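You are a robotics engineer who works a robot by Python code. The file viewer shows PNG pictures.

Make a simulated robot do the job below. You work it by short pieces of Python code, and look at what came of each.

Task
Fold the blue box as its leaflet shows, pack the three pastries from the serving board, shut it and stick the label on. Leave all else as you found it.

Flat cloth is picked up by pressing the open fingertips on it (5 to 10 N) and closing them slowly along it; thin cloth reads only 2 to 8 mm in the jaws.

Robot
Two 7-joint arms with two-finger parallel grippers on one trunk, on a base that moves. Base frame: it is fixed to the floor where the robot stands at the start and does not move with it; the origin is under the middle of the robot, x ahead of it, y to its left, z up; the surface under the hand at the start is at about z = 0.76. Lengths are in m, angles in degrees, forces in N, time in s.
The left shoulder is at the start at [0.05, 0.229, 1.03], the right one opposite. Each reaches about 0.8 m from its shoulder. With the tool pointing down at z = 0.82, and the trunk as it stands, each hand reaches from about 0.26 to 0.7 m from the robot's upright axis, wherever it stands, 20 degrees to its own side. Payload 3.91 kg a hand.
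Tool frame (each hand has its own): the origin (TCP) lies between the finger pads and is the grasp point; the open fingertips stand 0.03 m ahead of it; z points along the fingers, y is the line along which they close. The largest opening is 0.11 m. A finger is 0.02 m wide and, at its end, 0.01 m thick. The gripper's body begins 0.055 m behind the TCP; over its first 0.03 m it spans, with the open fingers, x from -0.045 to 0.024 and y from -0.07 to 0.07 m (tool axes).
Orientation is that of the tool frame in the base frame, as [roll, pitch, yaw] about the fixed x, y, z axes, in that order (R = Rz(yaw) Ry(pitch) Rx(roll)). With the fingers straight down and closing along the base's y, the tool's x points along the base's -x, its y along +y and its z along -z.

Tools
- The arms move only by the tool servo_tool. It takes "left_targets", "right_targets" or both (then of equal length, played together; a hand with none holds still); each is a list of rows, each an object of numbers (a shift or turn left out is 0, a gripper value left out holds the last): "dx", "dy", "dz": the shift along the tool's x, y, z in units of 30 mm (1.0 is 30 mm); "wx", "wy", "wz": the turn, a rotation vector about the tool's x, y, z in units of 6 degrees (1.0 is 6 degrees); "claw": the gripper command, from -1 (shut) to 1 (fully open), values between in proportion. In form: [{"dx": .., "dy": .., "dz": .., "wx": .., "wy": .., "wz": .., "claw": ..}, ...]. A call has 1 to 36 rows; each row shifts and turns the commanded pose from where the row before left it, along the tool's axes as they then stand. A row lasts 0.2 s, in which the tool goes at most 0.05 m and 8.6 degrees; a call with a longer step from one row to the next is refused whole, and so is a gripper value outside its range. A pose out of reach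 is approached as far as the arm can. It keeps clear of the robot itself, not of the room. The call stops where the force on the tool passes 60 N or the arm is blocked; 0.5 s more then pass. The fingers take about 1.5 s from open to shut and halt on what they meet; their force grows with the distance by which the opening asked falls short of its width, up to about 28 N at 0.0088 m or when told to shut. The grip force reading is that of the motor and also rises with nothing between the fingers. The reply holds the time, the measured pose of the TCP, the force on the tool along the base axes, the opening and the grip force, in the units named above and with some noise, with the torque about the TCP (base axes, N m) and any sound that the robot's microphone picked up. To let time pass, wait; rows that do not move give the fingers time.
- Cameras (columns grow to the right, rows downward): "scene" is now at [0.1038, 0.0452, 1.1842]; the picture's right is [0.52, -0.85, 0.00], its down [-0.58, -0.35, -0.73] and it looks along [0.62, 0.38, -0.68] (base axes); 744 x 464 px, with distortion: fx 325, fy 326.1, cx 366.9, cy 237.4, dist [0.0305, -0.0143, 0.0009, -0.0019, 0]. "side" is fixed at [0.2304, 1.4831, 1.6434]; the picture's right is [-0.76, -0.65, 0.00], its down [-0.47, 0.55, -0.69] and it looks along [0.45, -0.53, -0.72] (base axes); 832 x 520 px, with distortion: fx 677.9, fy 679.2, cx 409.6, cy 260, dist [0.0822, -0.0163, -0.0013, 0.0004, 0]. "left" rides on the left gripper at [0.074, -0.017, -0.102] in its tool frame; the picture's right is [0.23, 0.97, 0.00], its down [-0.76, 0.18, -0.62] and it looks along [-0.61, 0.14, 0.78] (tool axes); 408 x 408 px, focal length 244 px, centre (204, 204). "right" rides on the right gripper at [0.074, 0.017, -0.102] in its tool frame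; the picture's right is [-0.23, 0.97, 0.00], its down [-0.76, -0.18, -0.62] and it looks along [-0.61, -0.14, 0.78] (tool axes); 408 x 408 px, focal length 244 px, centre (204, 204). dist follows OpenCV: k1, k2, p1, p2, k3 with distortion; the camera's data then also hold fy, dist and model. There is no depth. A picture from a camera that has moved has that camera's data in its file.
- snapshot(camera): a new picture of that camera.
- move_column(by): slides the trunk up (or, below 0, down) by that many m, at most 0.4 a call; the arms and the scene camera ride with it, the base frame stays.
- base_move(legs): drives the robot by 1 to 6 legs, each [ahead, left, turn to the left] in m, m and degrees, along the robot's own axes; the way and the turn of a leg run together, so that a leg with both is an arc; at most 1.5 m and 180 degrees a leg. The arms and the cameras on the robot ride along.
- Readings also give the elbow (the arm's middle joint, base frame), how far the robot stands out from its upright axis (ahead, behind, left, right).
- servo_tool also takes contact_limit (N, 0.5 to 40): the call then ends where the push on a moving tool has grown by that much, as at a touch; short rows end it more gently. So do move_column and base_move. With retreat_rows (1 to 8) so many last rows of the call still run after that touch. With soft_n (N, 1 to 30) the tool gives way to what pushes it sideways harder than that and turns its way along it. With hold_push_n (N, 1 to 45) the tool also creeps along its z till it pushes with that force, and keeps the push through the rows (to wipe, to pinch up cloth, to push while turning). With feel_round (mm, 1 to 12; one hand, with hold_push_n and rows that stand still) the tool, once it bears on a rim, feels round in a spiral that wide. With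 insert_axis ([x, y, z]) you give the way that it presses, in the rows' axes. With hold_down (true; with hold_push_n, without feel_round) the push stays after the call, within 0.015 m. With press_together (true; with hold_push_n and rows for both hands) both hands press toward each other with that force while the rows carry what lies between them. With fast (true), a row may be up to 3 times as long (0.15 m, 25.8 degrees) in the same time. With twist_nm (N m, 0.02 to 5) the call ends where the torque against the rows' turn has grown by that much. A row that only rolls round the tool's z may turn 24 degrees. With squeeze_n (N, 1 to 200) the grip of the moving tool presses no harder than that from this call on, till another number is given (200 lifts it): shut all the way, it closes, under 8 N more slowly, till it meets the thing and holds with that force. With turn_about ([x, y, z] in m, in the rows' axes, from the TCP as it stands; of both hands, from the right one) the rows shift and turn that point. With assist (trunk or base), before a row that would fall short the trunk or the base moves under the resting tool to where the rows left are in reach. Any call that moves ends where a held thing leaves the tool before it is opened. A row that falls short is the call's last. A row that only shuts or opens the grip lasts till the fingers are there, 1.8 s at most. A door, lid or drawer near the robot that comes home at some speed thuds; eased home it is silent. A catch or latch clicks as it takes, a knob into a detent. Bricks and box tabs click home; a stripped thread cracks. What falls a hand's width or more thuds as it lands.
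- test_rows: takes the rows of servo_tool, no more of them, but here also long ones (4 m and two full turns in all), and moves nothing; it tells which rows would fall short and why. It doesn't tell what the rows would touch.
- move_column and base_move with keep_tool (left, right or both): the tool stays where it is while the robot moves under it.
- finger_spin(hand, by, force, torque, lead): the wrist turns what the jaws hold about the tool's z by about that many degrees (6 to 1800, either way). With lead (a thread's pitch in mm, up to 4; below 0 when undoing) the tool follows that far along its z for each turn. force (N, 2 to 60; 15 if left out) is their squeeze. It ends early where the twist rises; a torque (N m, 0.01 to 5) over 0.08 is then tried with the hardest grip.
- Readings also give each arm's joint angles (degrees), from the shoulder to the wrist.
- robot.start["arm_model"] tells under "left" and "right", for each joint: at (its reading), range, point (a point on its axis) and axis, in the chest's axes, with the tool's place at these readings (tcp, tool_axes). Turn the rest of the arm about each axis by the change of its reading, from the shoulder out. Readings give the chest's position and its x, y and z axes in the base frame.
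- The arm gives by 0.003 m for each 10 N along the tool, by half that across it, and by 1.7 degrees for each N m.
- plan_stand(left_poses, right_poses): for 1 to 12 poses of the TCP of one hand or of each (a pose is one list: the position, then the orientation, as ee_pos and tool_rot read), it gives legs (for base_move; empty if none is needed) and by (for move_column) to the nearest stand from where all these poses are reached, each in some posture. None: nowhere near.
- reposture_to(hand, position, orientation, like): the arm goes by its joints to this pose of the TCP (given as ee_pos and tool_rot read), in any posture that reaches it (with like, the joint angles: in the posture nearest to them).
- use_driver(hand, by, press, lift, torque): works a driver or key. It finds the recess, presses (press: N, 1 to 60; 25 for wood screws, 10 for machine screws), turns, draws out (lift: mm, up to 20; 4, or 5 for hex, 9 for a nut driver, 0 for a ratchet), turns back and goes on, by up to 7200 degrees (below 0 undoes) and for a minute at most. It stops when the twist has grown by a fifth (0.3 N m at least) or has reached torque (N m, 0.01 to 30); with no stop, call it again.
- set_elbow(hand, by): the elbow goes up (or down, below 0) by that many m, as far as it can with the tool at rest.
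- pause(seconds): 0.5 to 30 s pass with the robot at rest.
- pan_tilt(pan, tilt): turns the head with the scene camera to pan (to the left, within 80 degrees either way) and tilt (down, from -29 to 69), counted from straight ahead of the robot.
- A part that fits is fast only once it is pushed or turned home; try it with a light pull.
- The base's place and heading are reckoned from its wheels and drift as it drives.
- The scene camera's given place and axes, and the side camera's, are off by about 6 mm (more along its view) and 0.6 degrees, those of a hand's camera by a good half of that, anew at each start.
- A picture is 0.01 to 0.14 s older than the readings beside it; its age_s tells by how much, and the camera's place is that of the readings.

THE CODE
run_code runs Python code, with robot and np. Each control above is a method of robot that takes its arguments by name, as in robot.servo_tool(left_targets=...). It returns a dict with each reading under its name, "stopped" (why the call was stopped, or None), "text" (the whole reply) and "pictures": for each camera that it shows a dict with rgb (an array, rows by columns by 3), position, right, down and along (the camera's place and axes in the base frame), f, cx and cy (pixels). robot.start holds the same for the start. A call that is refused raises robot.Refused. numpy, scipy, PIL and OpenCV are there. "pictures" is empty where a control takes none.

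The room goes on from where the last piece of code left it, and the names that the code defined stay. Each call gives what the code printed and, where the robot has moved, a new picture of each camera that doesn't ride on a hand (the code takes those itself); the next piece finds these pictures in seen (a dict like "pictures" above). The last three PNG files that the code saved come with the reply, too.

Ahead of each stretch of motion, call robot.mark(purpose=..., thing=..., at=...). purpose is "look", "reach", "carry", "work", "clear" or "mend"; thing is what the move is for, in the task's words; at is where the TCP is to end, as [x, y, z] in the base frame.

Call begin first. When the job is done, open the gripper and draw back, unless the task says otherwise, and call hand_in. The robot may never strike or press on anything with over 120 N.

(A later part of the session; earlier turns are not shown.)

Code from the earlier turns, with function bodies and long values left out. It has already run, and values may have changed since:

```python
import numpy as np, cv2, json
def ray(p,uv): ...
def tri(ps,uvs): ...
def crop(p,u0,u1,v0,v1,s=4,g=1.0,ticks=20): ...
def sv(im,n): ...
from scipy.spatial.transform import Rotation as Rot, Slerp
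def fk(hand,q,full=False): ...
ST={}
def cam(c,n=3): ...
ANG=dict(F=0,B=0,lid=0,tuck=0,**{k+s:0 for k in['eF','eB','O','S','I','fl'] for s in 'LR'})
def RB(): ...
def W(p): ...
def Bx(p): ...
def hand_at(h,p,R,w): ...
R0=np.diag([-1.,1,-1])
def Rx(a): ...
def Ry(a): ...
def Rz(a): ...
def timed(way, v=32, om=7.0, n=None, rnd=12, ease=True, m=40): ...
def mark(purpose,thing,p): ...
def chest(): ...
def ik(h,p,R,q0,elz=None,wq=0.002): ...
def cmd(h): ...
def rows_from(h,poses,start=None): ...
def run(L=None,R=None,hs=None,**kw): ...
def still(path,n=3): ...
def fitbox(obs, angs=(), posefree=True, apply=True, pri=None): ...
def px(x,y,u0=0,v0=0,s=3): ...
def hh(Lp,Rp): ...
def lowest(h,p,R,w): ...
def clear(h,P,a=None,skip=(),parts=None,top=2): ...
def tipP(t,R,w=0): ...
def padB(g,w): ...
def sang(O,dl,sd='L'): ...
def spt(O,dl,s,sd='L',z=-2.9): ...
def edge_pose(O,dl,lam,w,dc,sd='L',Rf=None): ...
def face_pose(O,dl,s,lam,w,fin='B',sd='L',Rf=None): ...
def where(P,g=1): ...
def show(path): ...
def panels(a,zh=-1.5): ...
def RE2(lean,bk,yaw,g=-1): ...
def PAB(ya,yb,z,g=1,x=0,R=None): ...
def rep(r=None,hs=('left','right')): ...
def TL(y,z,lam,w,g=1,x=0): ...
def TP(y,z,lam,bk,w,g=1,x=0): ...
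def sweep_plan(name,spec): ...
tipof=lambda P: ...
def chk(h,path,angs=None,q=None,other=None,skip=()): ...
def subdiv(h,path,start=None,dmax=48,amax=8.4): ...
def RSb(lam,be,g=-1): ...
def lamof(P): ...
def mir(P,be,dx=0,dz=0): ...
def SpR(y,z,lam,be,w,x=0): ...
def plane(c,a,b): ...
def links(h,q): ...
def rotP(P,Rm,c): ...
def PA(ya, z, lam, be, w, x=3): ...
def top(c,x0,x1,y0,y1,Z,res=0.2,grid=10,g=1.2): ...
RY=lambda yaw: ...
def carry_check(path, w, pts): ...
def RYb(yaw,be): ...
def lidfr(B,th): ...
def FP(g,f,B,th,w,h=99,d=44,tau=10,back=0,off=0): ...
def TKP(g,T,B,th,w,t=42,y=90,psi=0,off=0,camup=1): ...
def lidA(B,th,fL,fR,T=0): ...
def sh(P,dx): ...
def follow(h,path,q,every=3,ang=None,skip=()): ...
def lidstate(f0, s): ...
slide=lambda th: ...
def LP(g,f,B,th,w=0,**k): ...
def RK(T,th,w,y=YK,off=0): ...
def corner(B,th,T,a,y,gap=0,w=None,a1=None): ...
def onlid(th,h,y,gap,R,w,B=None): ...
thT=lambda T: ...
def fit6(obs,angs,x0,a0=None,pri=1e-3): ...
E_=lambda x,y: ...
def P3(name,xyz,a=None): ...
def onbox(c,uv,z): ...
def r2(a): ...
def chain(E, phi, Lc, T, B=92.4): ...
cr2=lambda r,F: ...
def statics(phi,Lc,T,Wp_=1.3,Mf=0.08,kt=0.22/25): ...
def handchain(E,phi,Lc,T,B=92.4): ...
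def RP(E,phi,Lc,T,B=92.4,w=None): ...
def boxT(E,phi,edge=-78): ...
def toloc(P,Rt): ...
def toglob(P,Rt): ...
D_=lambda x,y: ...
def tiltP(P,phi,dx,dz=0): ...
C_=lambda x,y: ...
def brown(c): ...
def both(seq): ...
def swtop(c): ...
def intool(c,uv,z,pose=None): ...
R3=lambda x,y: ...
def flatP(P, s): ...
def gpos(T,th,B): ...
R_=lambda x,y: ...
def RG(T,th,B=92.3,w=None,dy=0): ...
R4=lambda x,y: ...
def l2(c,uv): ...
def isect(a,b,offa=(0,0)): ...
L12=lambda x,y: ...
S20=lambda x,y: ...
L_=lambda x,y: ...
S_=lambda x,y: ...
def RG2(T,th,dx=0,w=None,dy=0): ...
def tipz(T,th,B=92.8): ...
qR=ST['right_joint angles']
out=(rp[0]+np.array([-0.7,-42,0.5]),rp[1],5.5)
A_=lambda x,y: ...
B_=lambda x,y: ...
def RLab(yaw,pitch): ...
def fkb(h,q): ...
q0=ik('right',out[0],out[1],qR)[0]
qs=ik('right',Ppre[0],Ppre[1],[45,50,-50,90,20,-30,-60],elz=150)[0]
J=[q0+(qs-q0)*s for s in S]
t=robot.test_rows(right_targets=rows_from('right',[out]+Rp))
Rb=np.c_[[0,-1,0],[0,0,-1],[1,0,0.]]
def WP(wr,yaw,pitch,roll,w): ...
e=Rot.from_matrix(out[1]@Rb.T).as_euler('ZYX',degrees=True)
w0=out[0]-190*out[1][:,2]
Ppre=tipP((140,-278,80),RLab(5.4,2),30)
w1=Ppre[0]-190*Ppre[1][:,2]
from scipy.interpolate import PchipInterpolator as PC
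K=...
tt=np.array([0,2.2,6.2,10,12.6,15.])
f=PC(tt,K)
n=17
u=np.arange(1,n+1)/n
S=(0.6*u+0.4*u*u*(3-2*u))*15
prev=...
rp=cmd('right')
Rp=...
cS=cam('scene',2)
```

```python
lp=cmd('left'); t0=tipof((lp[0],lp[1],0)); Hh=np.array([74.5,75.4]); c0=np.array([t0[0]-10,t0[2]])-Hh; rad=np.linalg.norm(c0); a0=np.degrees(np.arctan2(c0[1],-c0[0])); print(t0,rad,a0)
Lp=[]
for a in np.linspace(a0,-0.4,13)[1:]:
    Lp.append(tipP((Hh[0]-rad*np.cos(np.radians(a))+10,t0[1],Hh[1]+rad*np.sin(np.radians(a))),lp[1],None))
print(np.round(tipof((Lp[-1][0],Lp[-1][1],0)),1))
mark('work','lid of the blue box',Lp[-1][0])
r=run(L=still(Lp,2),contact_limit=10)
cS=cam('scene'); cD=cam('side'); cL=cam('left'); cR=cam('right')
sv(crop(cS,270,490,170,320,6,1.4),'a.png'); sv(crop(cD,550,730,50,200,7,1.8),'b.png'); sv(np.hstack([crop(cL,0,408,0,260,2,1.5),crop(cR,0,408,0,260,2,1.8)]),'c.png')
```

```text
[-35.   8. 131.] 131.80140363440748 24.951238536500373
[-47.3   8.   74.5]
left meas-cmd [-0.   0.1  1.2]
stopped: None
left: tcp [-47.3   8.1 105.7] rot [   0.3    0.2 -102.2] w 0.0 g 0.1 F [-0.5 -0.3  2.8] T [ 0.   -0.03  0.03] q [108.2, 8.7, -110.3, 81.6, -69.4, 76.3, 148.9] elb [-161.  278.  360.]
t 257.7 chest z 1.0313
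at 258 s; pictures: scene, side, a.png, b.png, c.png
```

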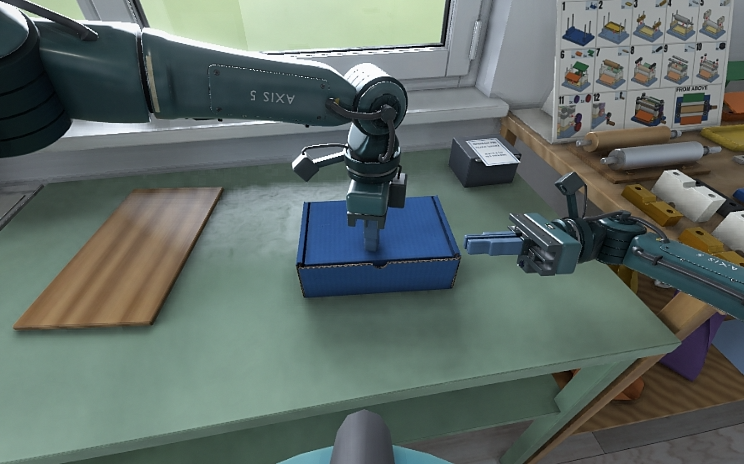

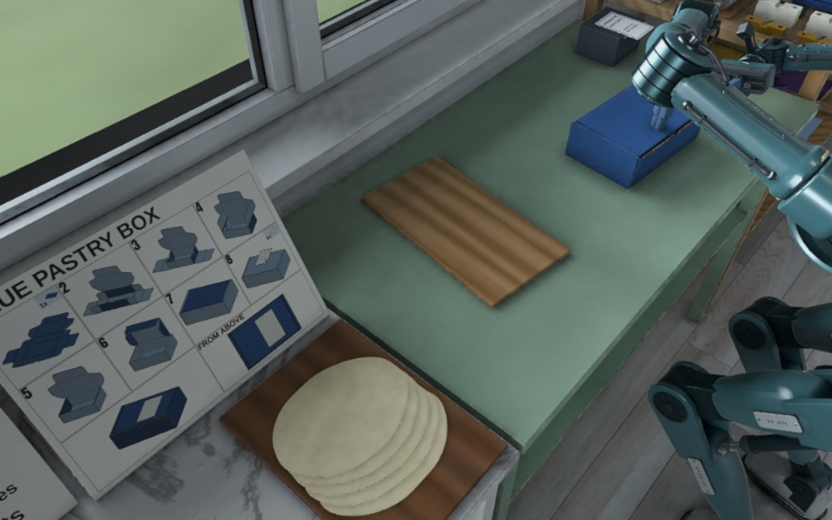

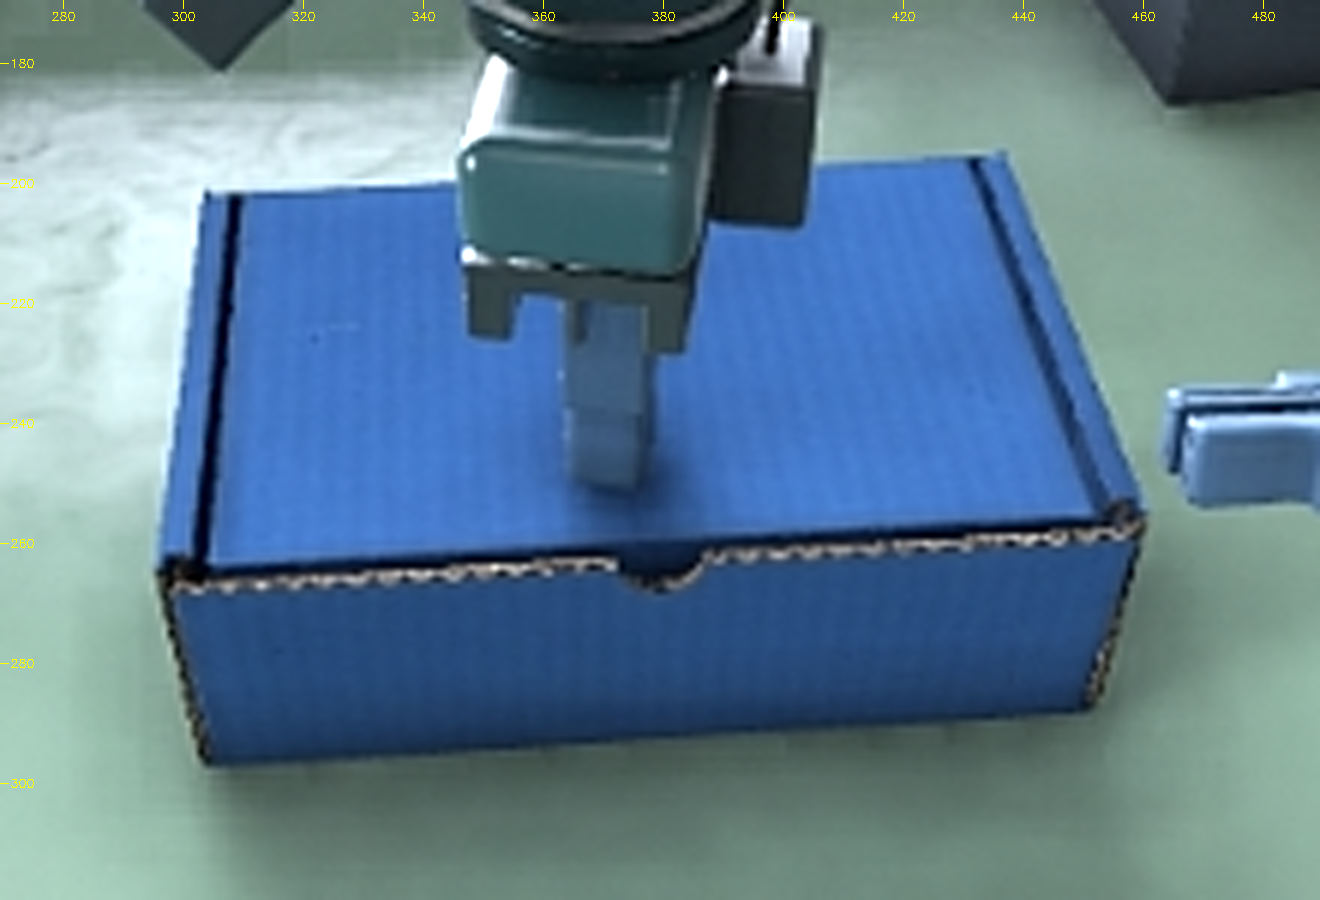

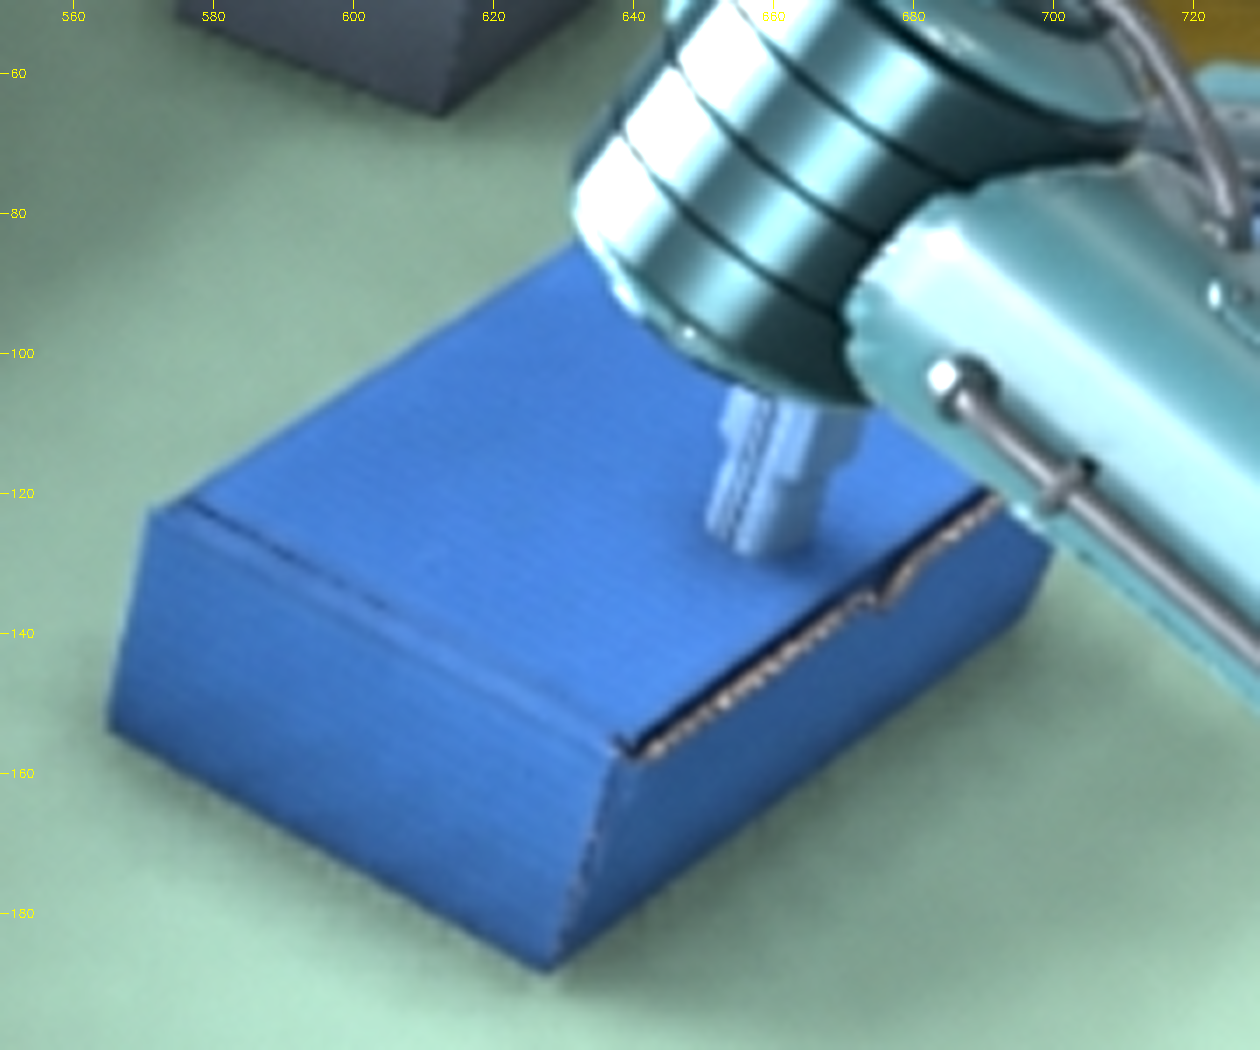

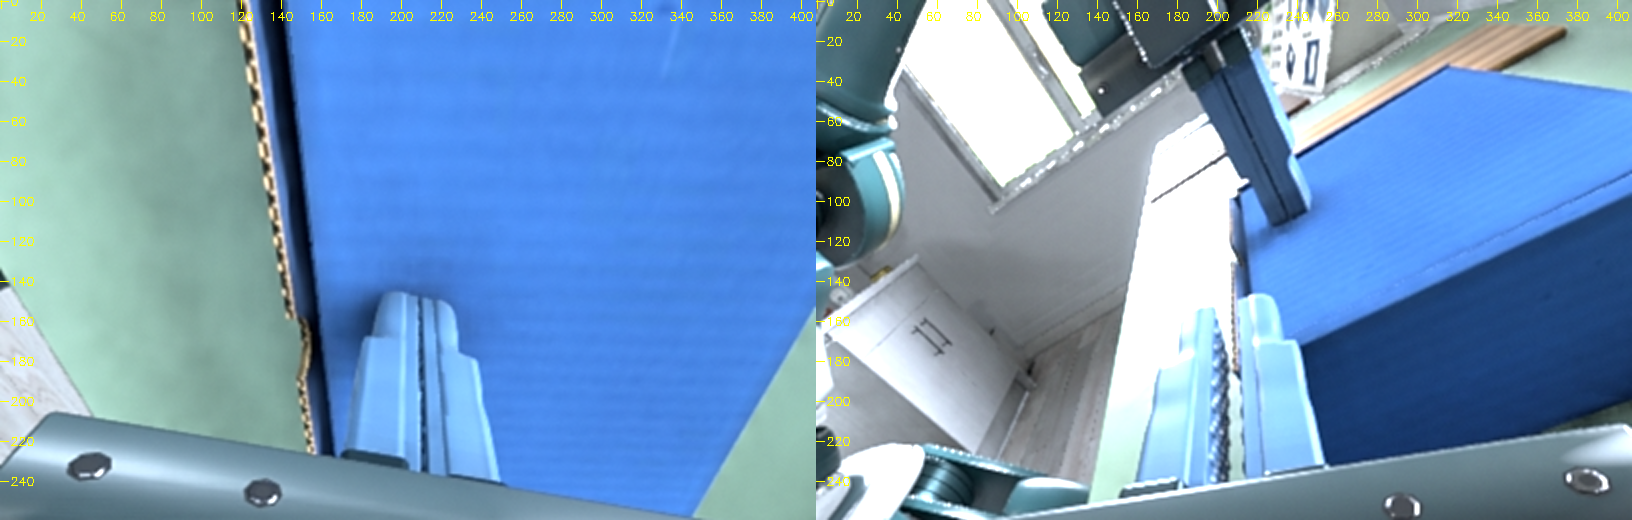

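```python
ANG.update(F=86,B=92,lid=88,tuck=91)
rp=cmd('right'); e=Rot.from_matrix(rp[1]@Rb.T).as_euler('ZYX',degrees=True); w0=rp[0]-190*rp[1][:,2]
K=np.array([[*w0,*e,6],[w0[0]-1,w0[1]-6,122,80,1,e[2]+6,12],[-68,-338,150,50,7,-42,26],[-72,-312,150,22,7,-15,30],[-80,-300,135,5.4,7,0,30]])
tt=np.array([0,2.2,6.2,10,13.]); f=PC(tt,K)
dw=[WP(k[:3],k[3],k[4],k[5],k[6]) for k in f(np.linspace(0,13,27))]
Rp=timed(dw,v=30,om=8.0,rnd=4,m=6); n=len(Rp)
lp=cmd('left'); t0=tipof((lp[0],lp[1],0)); RP_=Rz(180)@R0
way=[(lp[0],lp[1],0),tipP((t0[0],t0[1],105),lp[1],0),tipP((25,-10,140),RP_,16)]
Lp=timed(way,v=30,om=8,n=n,rnd=12); print(n,len(Lp))
qr=follow('right',Rp,ST['right_joint angles']); ql=follow('left',Lp,ST['left_joint angles'])
print(min(hh(a,b)[0] for a,b in zip(Lp,Rp)),min(clear('right',P,ANG,top=1)[0][0] for P in Rp if clear('right',P,ANG,top=1)),min(min(lowest('right',*P).values()) for P in Rp))
assert n==len(Lp)
mark('reach','label',Rp[-1][0])
r=run(L=still(Lp,1),R=still(Rp,1))
cS=cam('scene'); cD=cam('side'); cL=cam('left'); cR=cam('right')
sv(crop(cS,270,600,110,320,4,1.3),'a.png'); sv(crop(cR,0,408,0,300,3,1.2),'b.png'); sv(crop(cL,0,408,0,260,3,1.4),'c.png')
```

```text
17 17
  right 0 [ -63. -132.  105.] [ 54.  57. -69.  86. -13.  65. -85.] 0.0 [-352. -448.  168.]
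  right 3 [   2. -145.  123.] [ 59.  59. -71.  88. -12.  46. -69.] 0.0 [-351. -453.  184.]
  right 6 [  60. -164.  123.] [ 65.  59. -76.  89. -11.  28. -51.] 0.0 [-343. -453.  198.]
  right 9 [ 102. -192.  123.] [ 66.  58. -78.  91.  -4.  10. -41.] 0.0 [-339. -451.  199.]
  right 12 [ 129. -228.  123.] [ 60.  56. -70.  93.   1.  -7. -33.] 0.0 [-340. -446.  180.]
  right 15 [ 138. -272.  112.] [ 48.  53. -55.  94.  -4. -23. -21.] 0.0 [-348. -435.  142.]
  right 16 [ 137. -279.  108.] [ 46.  52. -53.  94.  -6. -26. -19.] 0.0 [-350. -432.  135.]
  left 0 [-47.   8.  84.] [ 109.    9. -110.   82.  -68.   77.  149.] 0.0 [-162.  280.  363.]
  left 3 [-38.   6. 110.] [ 110.    8. -107.   78.  -68.   81.  136.] 0.0 [-164.  276.  368.]
  left 6 [-23.   2. 117.] [ 108.    7. -105.   73.  -68.   84.  117.] 0.0 [-162.  267.  362.]
  left 9 [ -7.  -2. 124.] [ 107.    5. -104.   67.  -69.   86.   98.] 0.0 [-160.  257.  357.]
  left 12 [  8.  -6. 132.] [ 106.    2. -102.   60.  -70.   89.   78.] 0.0 [-160.  244.  352.]
  left 15 [ 23.  -9. 139.] [ 106.   -0. -101.   54.  -71.   91.   59.] 0.0 [-160.  229.  348.]
  left 16 [ 25. -10. 140.] [ 105.   -1. -100.   52.  -71.   91.   56.] 0.0 [-160.  226.  347.]
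106.0 18.3 49
left meas-cmd [ 1.7 -0.9  0.9]
right meas-cmd [ 0.7 -2.4 -1.7]
stopped: None
left: tcp [ 26.7 -10.9 170.9] rot [ -0.    0.  179.9] w 15.0 g 0.1 F [-0.3 -0.5 -0.5] T [0.01 0.03 0.  ] q [105.2, -1.0, -99.8, 51.4, -72.0, 91.7, 55.1] elb [-164.  225.  345.]
right: tcp [ 108.4 -284.7  110.1] rot [-82.9   0.   95.2] w 29.3 g 0.1 F [ 0.2  0.6 -0.2] T [ 0.   -0.02 -0.01] q [45.5, 52.1, -52.4, 94.3, -4.7, -25.5, -19.6] elb [-353. -434.  133.]
t 261.6 chest z 1.0297
at 262 s; pictures: scene, side, a.png, b.png, c.png
```

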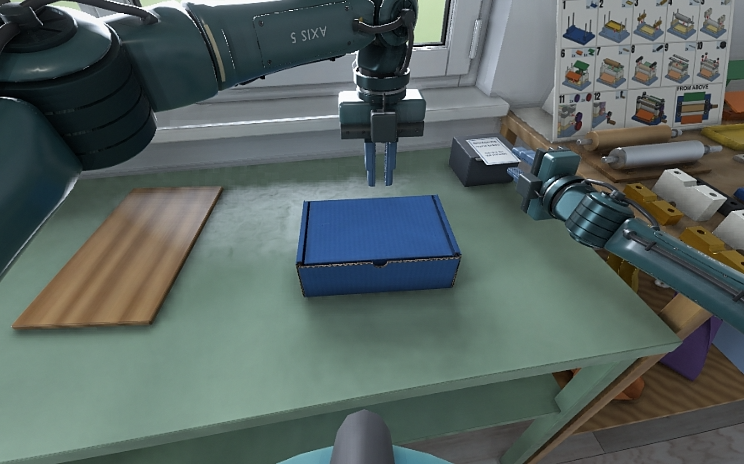

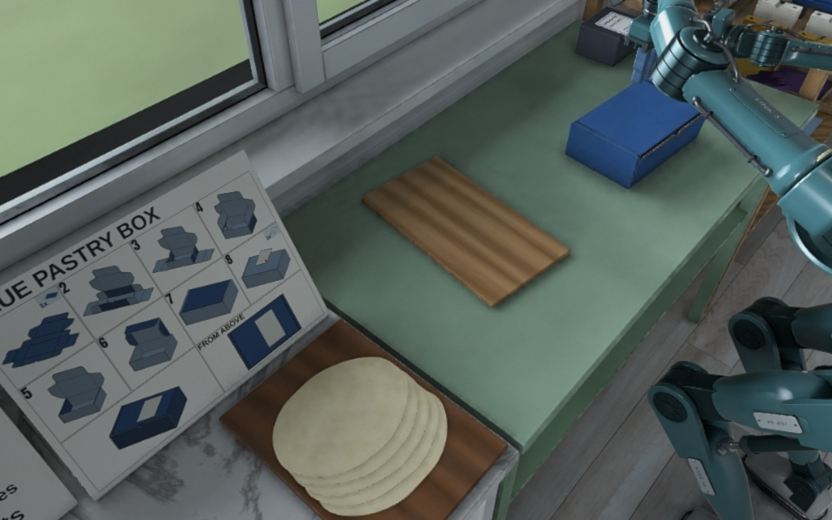

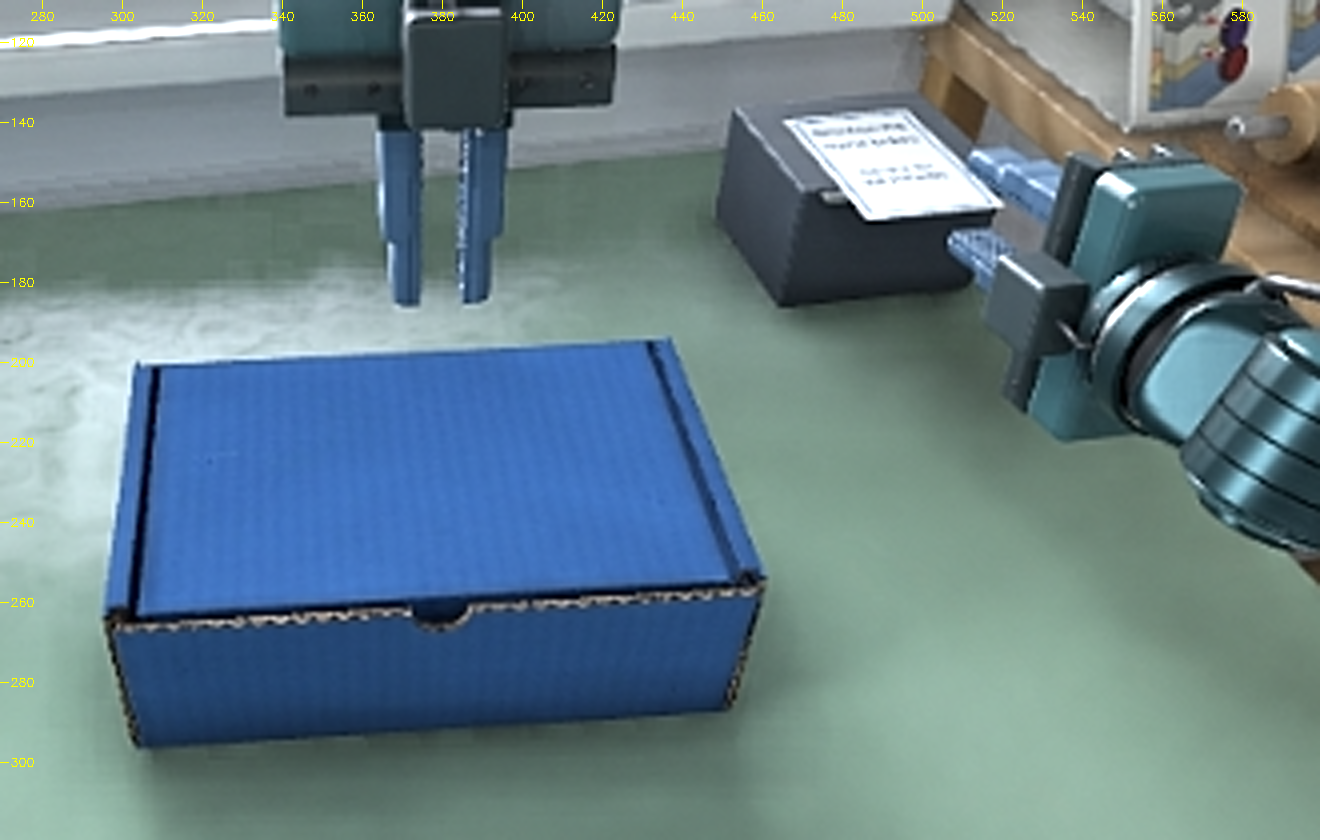

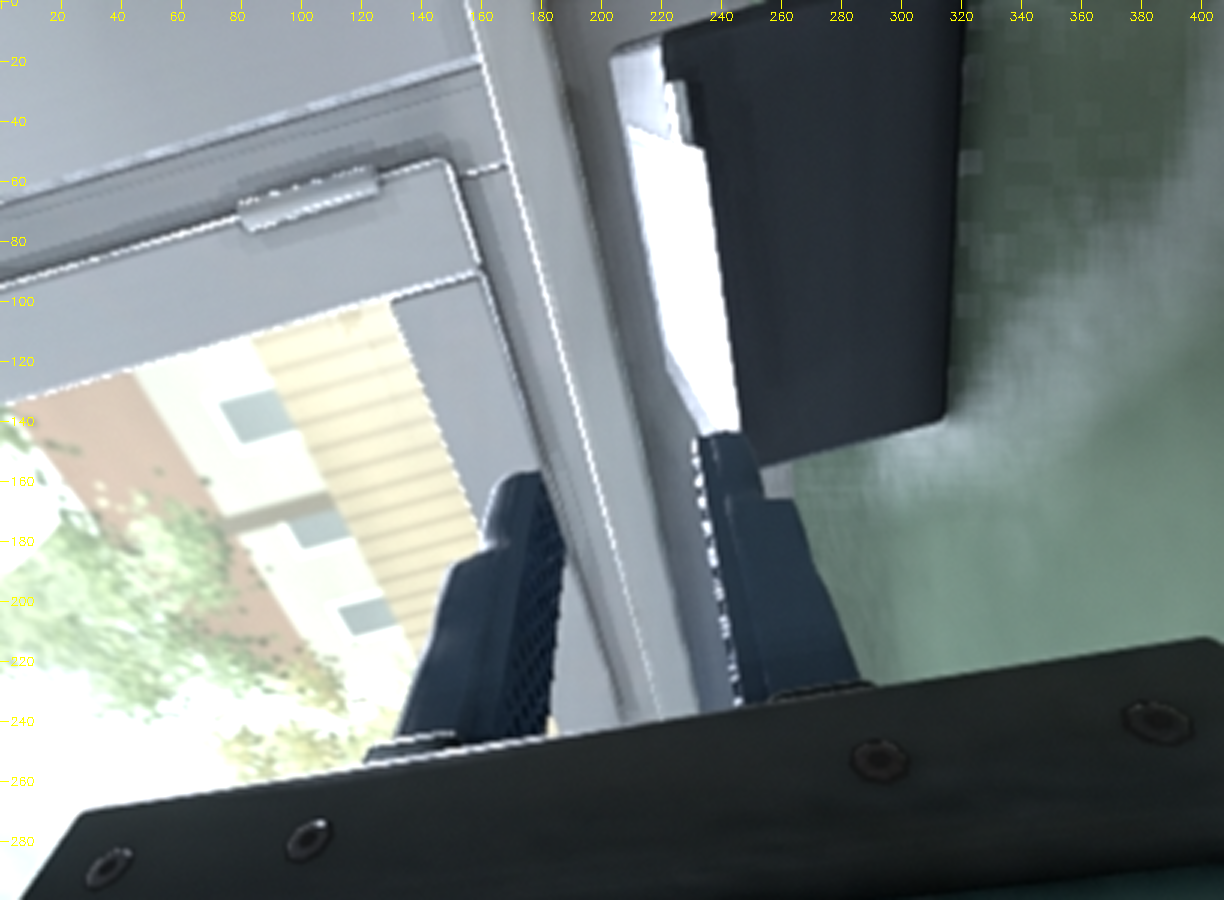

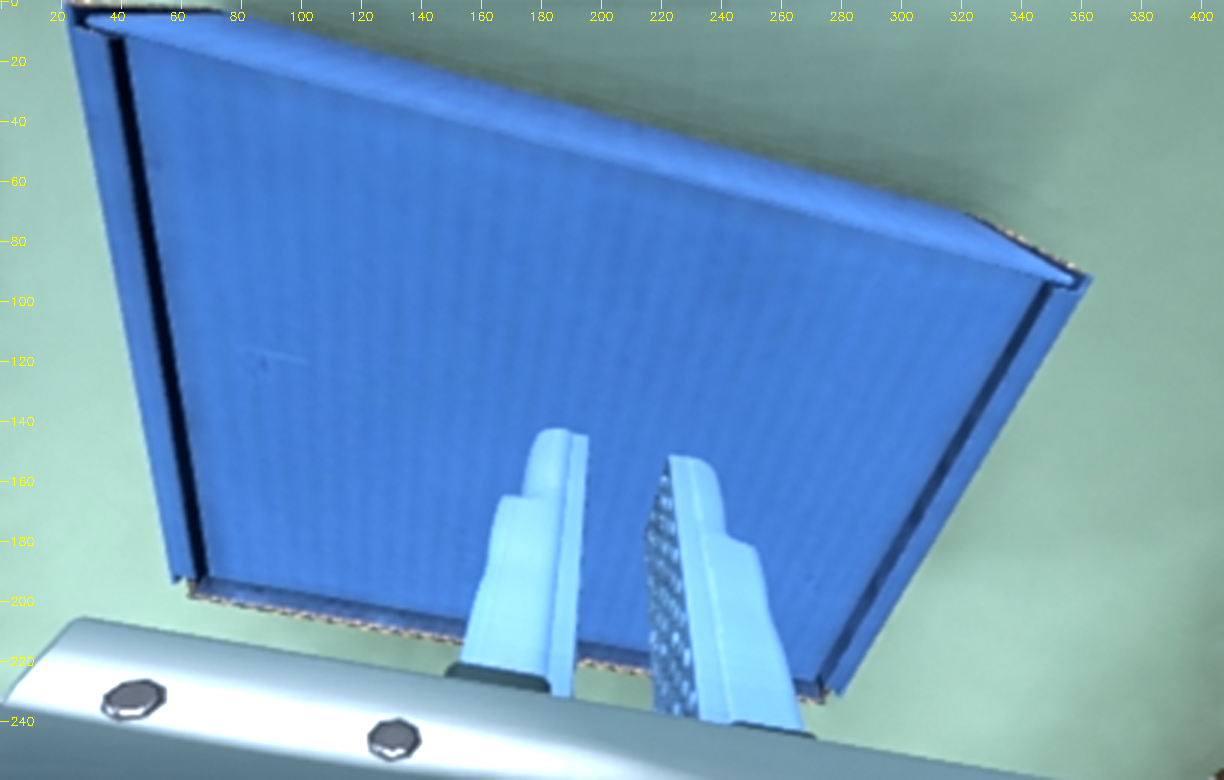

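```python
R3=lambda x,y:px(x,y,0,0,3); S4=lambda x,y:px(x,y,270,110,4)
for nm,a,b in(('nr',(1003,207),(703,148)),('fr',(905,108),(628,127)),('fl',(783,120),(667,372))):
    X,e=tri([cS,cR],[[S4(*a)],[R3(*b)]]); print(nm,np.round(Bx(X),1),np.round(np.array(e)*1000,1))
print('cam',np.round(Bx(np.array(cR['position'])),1))
def onplaneX(c,uv,p0,nrm):
    o=Bx(np.array(c['position'])); v=RB().T@ray(c,[uv])[0]; return o+v*((p0-o)@nrm)/(v@nrm)
ax=np.array([np.cos(np.radians(5.6)),np.sin(np.radians(5.6)),0])
for uv in((703,148),(722,290),(740,428)): print('near edge',np.round(onplaneX(cR,R3(*uv),np.array([180.5,-250.2,0]),ax),1))
for uv in((628,127),(667,372)): print('far edge',np.round(onplaneX(cR,R3(*uv),np.array([292.8,-238.1,0]),ax),1))
cD6=cam('side',8); sv(crop(cD6,90,320,260,470,6,2.0),'a.png'); sv(crop(cR,195,265,10,165,8,0.9),'b.png')
L3=lambda x,y:px(x,y,0,0,3)
obs=[(cL,L3(125,38),'lid',(154,110,-3)),(cL,L3(1043,282),'lid',(154,-110,-3)),(cL,L3(208,578),'lid',(304,110,-3)),(cL,L3(818,680),'lid',(304,-110,-3)),(cL,L3(1094,277),'OR',(77,-197,-3)),(cL,L3(842,696),'OR',(-77,-197,-3)),(cL,L3(170,580),'OL',(-77,197,-3)),(cL,L3(968,213),'B',(77,-118,-3)),(cL,L3(190,595),'F',(-154,118,-1.5)),
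(cS,S4(138,747),'F',(-77,120,-3)),(cS,S4(730,710),'F',(-77,-120,-3)),(cS,S4(160,367),'lid',(154,110,-3)),(cS,S4(645,343),'lid',(154,-110,-3)),(cS,S4(138,614),'lid',(304,110,-3)),(cS,S4(733,580),'lid',(304,-110,-3))]
fitbox(obs,('F','B','lid'),apply=False)
```

```text
nr [ 190.4 -327.4   71.7] [0.9 0.9]
fr [ 303.7 -314.9   73.7] [0.2 0.2]
fl [ 285.1 -235.    77.7] [0.4 0.4]
cam [  12.  -367.3  109.1]
near edge [ 188.2 -328.3   73. ]
near edge [ 185.3 -299.4   72.9]
near edge [ 181.9 -264.3   72.9]
far edge [ 300.4 -315.5   74.3]
far edge [ 292.1 -231.3   76.5]
shift [-0.4 -1.   0.2] {'F': np.float64(86.1), 'B': np.float64(92.1), 'lid': np.float64(89.4)} res [-1.  -0.3  1.4 -0.2  1.   1.  -1.4  1.   0.6  1.   1.1 -0.3 -0.4  0.6 -0.1 -1.3 -1.4  0.3  0.1  0.6 -0.8  1.1  0.6 -0.8  0.5 -0.2  0.2  0.3 -0.3
  0.8]
at 262 s; pictures: a.png, b.png
```

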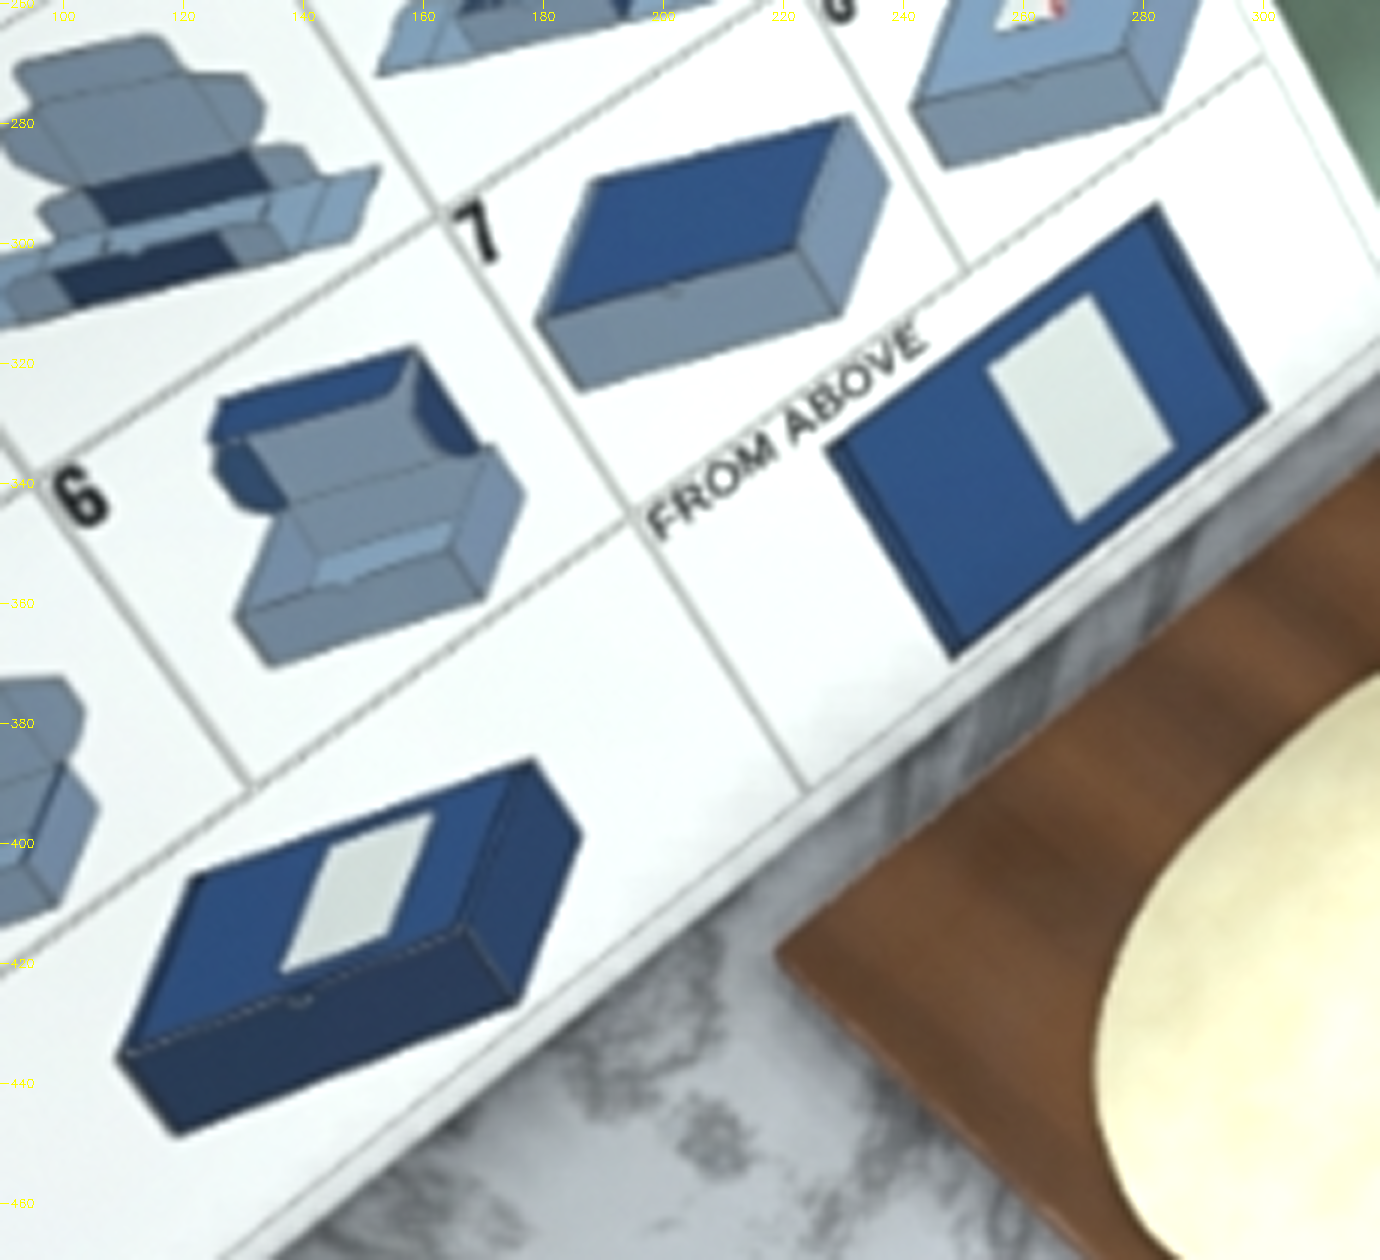

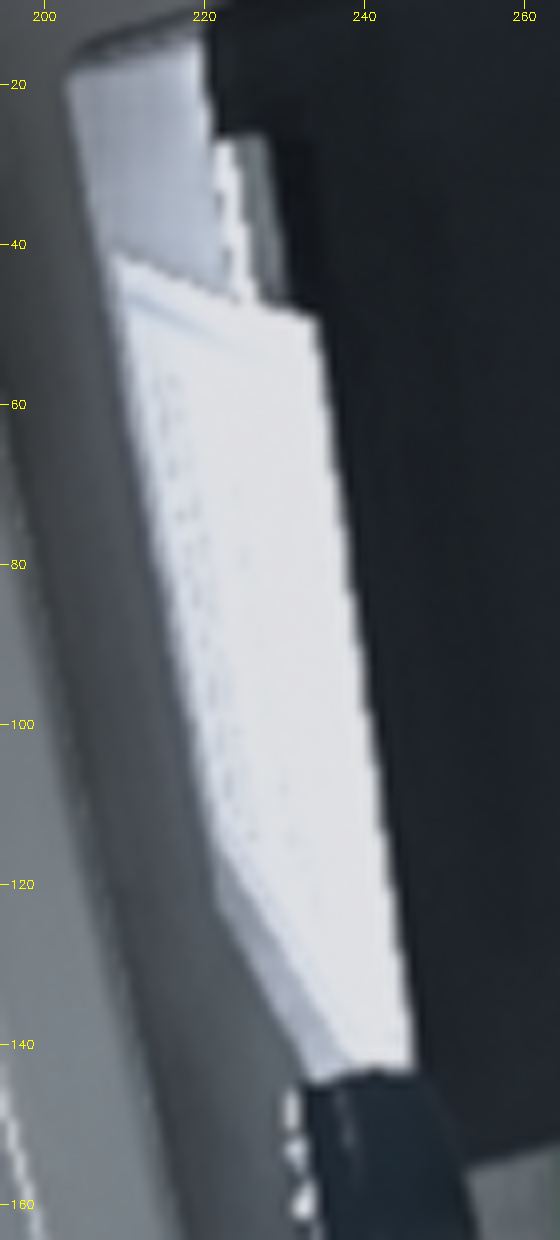

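```python
Hm=cv2.getPerspectiveTransform(np.float32([[825,450],[1157,203],[1270,408],[953,662]]),np.float32([[78.5,122],[78.5,-122],[-78.5,-122],[-78.5,122]]))
lab=cv2.perspectiveTransform(np.float32([[[987,367],[1090,294],[1175,445],[1080,524]]]),Hm)[0]; print(np.round(lab,1),lab.mean(0))
Hm=cv2.getPerspectiveTransform(np.float32([[191,877],[533,759],[466,928],[116,1057]]),np.float32([[78.5,122],[78.5,-122],[-78.5,-122],[-78.5,122]]))
lab=cv2.perspectiveTransform(np.float32([[[330,846],[434,811],[385,937],[280,975]]]),Hm)[0]; print(np.round(lab,1),lab.mean(0))
YL=5.8
Pg=tipP((201,-271,74.5),RLab(YL,0),28)
rp=cmd('right')
Rp=timed([(rp[0],rp[1],30),tipP((158,-275.5,78),RLab(YL,1),28),Pg],v=18,om=5,rnd=10)
q=ST['right_joint angles']
for P in Rp:
    q,e,el=ik('right',P[0],P[1],q); H=hand_at('right',*P); wr=P[0]-190*P[1][:,2]; fr=(wr[0]+207)/(wr[0]-el[0])
    print(np.round(tipof(P)),np.round(q),e,el,'forearm Z at table edge',round(wr[2]+(el[2]-wr[2])*fr),lowest('right',*P),round(float(W(H['cam'])[:,1].min()),3))
```

```text
[[ 59.2  17.9]
 [ 56.9 -57.8]
 [-57.6 -57.7]
 [-59.5  16.9]] [ -0.2554 -20.2133]
[[ 60.6  20.3]
 [ 59.4 -54.7]
 [-56.4 -56.1]
 [-56.   18.2]] [  1.9151 -18.0673]
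[ 141. -279.  103.] [ 44.  50. -50.  93.  -8. -24. -19.] 0.0 [-350. -426.  125.] forearm Z at table edge 126 {'fp': 78, 'fm': 118, 'body': 56, 'wrist': 77, 'cam': 83} -0.1
[ 148. -278.   93.] [ 40.  47. -47.  90. -14. -21. -17.] 0.0 [-349. -414.  108.] forearm Z at table edge 109 {'fp': 68, 'fm': 108, 'body': 44, 'wrist': 60, 'cam': 68} -0.099
[ 156. -276.   83.] [ 37.  42. -41.  86. -21. -17. -16.] 0.0 [-347. -396.   86.] forearm Z at table edge 88 {'fp': 56, 'fm': 97, 'body': 29, 'wrist': 41, 'cam': 52} -0.099
[ 167. -275.   77.] [ 37.  39. -39.  82. -24. -14. -16.] 0.0 [-340. -382.   76.] forearm Z at table edge 78 {'fp': 51, 'fm': 91, 'body': 22, 'wrist': 32, 'cam': 44} -0.099
[ 182. -273.   76.] [ 38.  36. -39.  77. -25. -12. -16.] 0.0 [-328. -371.   75.] forearm Z at table edge 76 {'fp': 49, 'fm': 90, 'body': 21, 'wrist': 30, 'cam': 42} -0.1
[ 194. -272.   75.] [ 40.  34. -38.  73. -26. -10. -17.] 0.0 [-318. -361.   74.] forearm Z at table edge 75 {'fp': 48, 'fm': 89, 'body': 19, 'wrist': 28, 'cam': 40} -0.1
[ 201. -271.   74.] [ 41.  32. -38.  71. -27.  -9. -17.] 0.0 [-312. -355.   74.] forearm Z at table edge 74 {'fp': 47, 'fm': 88, 'body': 18, 'wrist': 27, 'cam': 39} -0.1
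at 262 s; pictures: none, as the robot has not moved
```

```python
mark('reach','label',Pg[0])
r=run(R=still(Rp,1))
cS=cam('scene'); cR=cam('right'); cD=cam('side')
sv(crop(cS,440,600,120,240,8,1.1),'a.png'); sv(crop(cR,100,340,0,260,4,1.0),'b.png'); sv(crop(cD,570,720,0,100,8,1.4),'c.png')
```

```text
right meas-cmd [-0.5 -2.3 -1.1]
stopped: None
right: tcp [ 170.7 -276.3   73.4] rot [-89.9   0.1  95.6] w 28.1 g 0.0 F [ 0.3  0.7 -0.3] T [0.01 0.02 0.01] q [40.8, 32.6, -38.0, 71.0, -28.2, -9.3, -15.8] elb [-313. -358.   74.]
t 263.4 chest z 1.0297
at 263 s; pictures: scene, side, a.png, b.png, c.png
```

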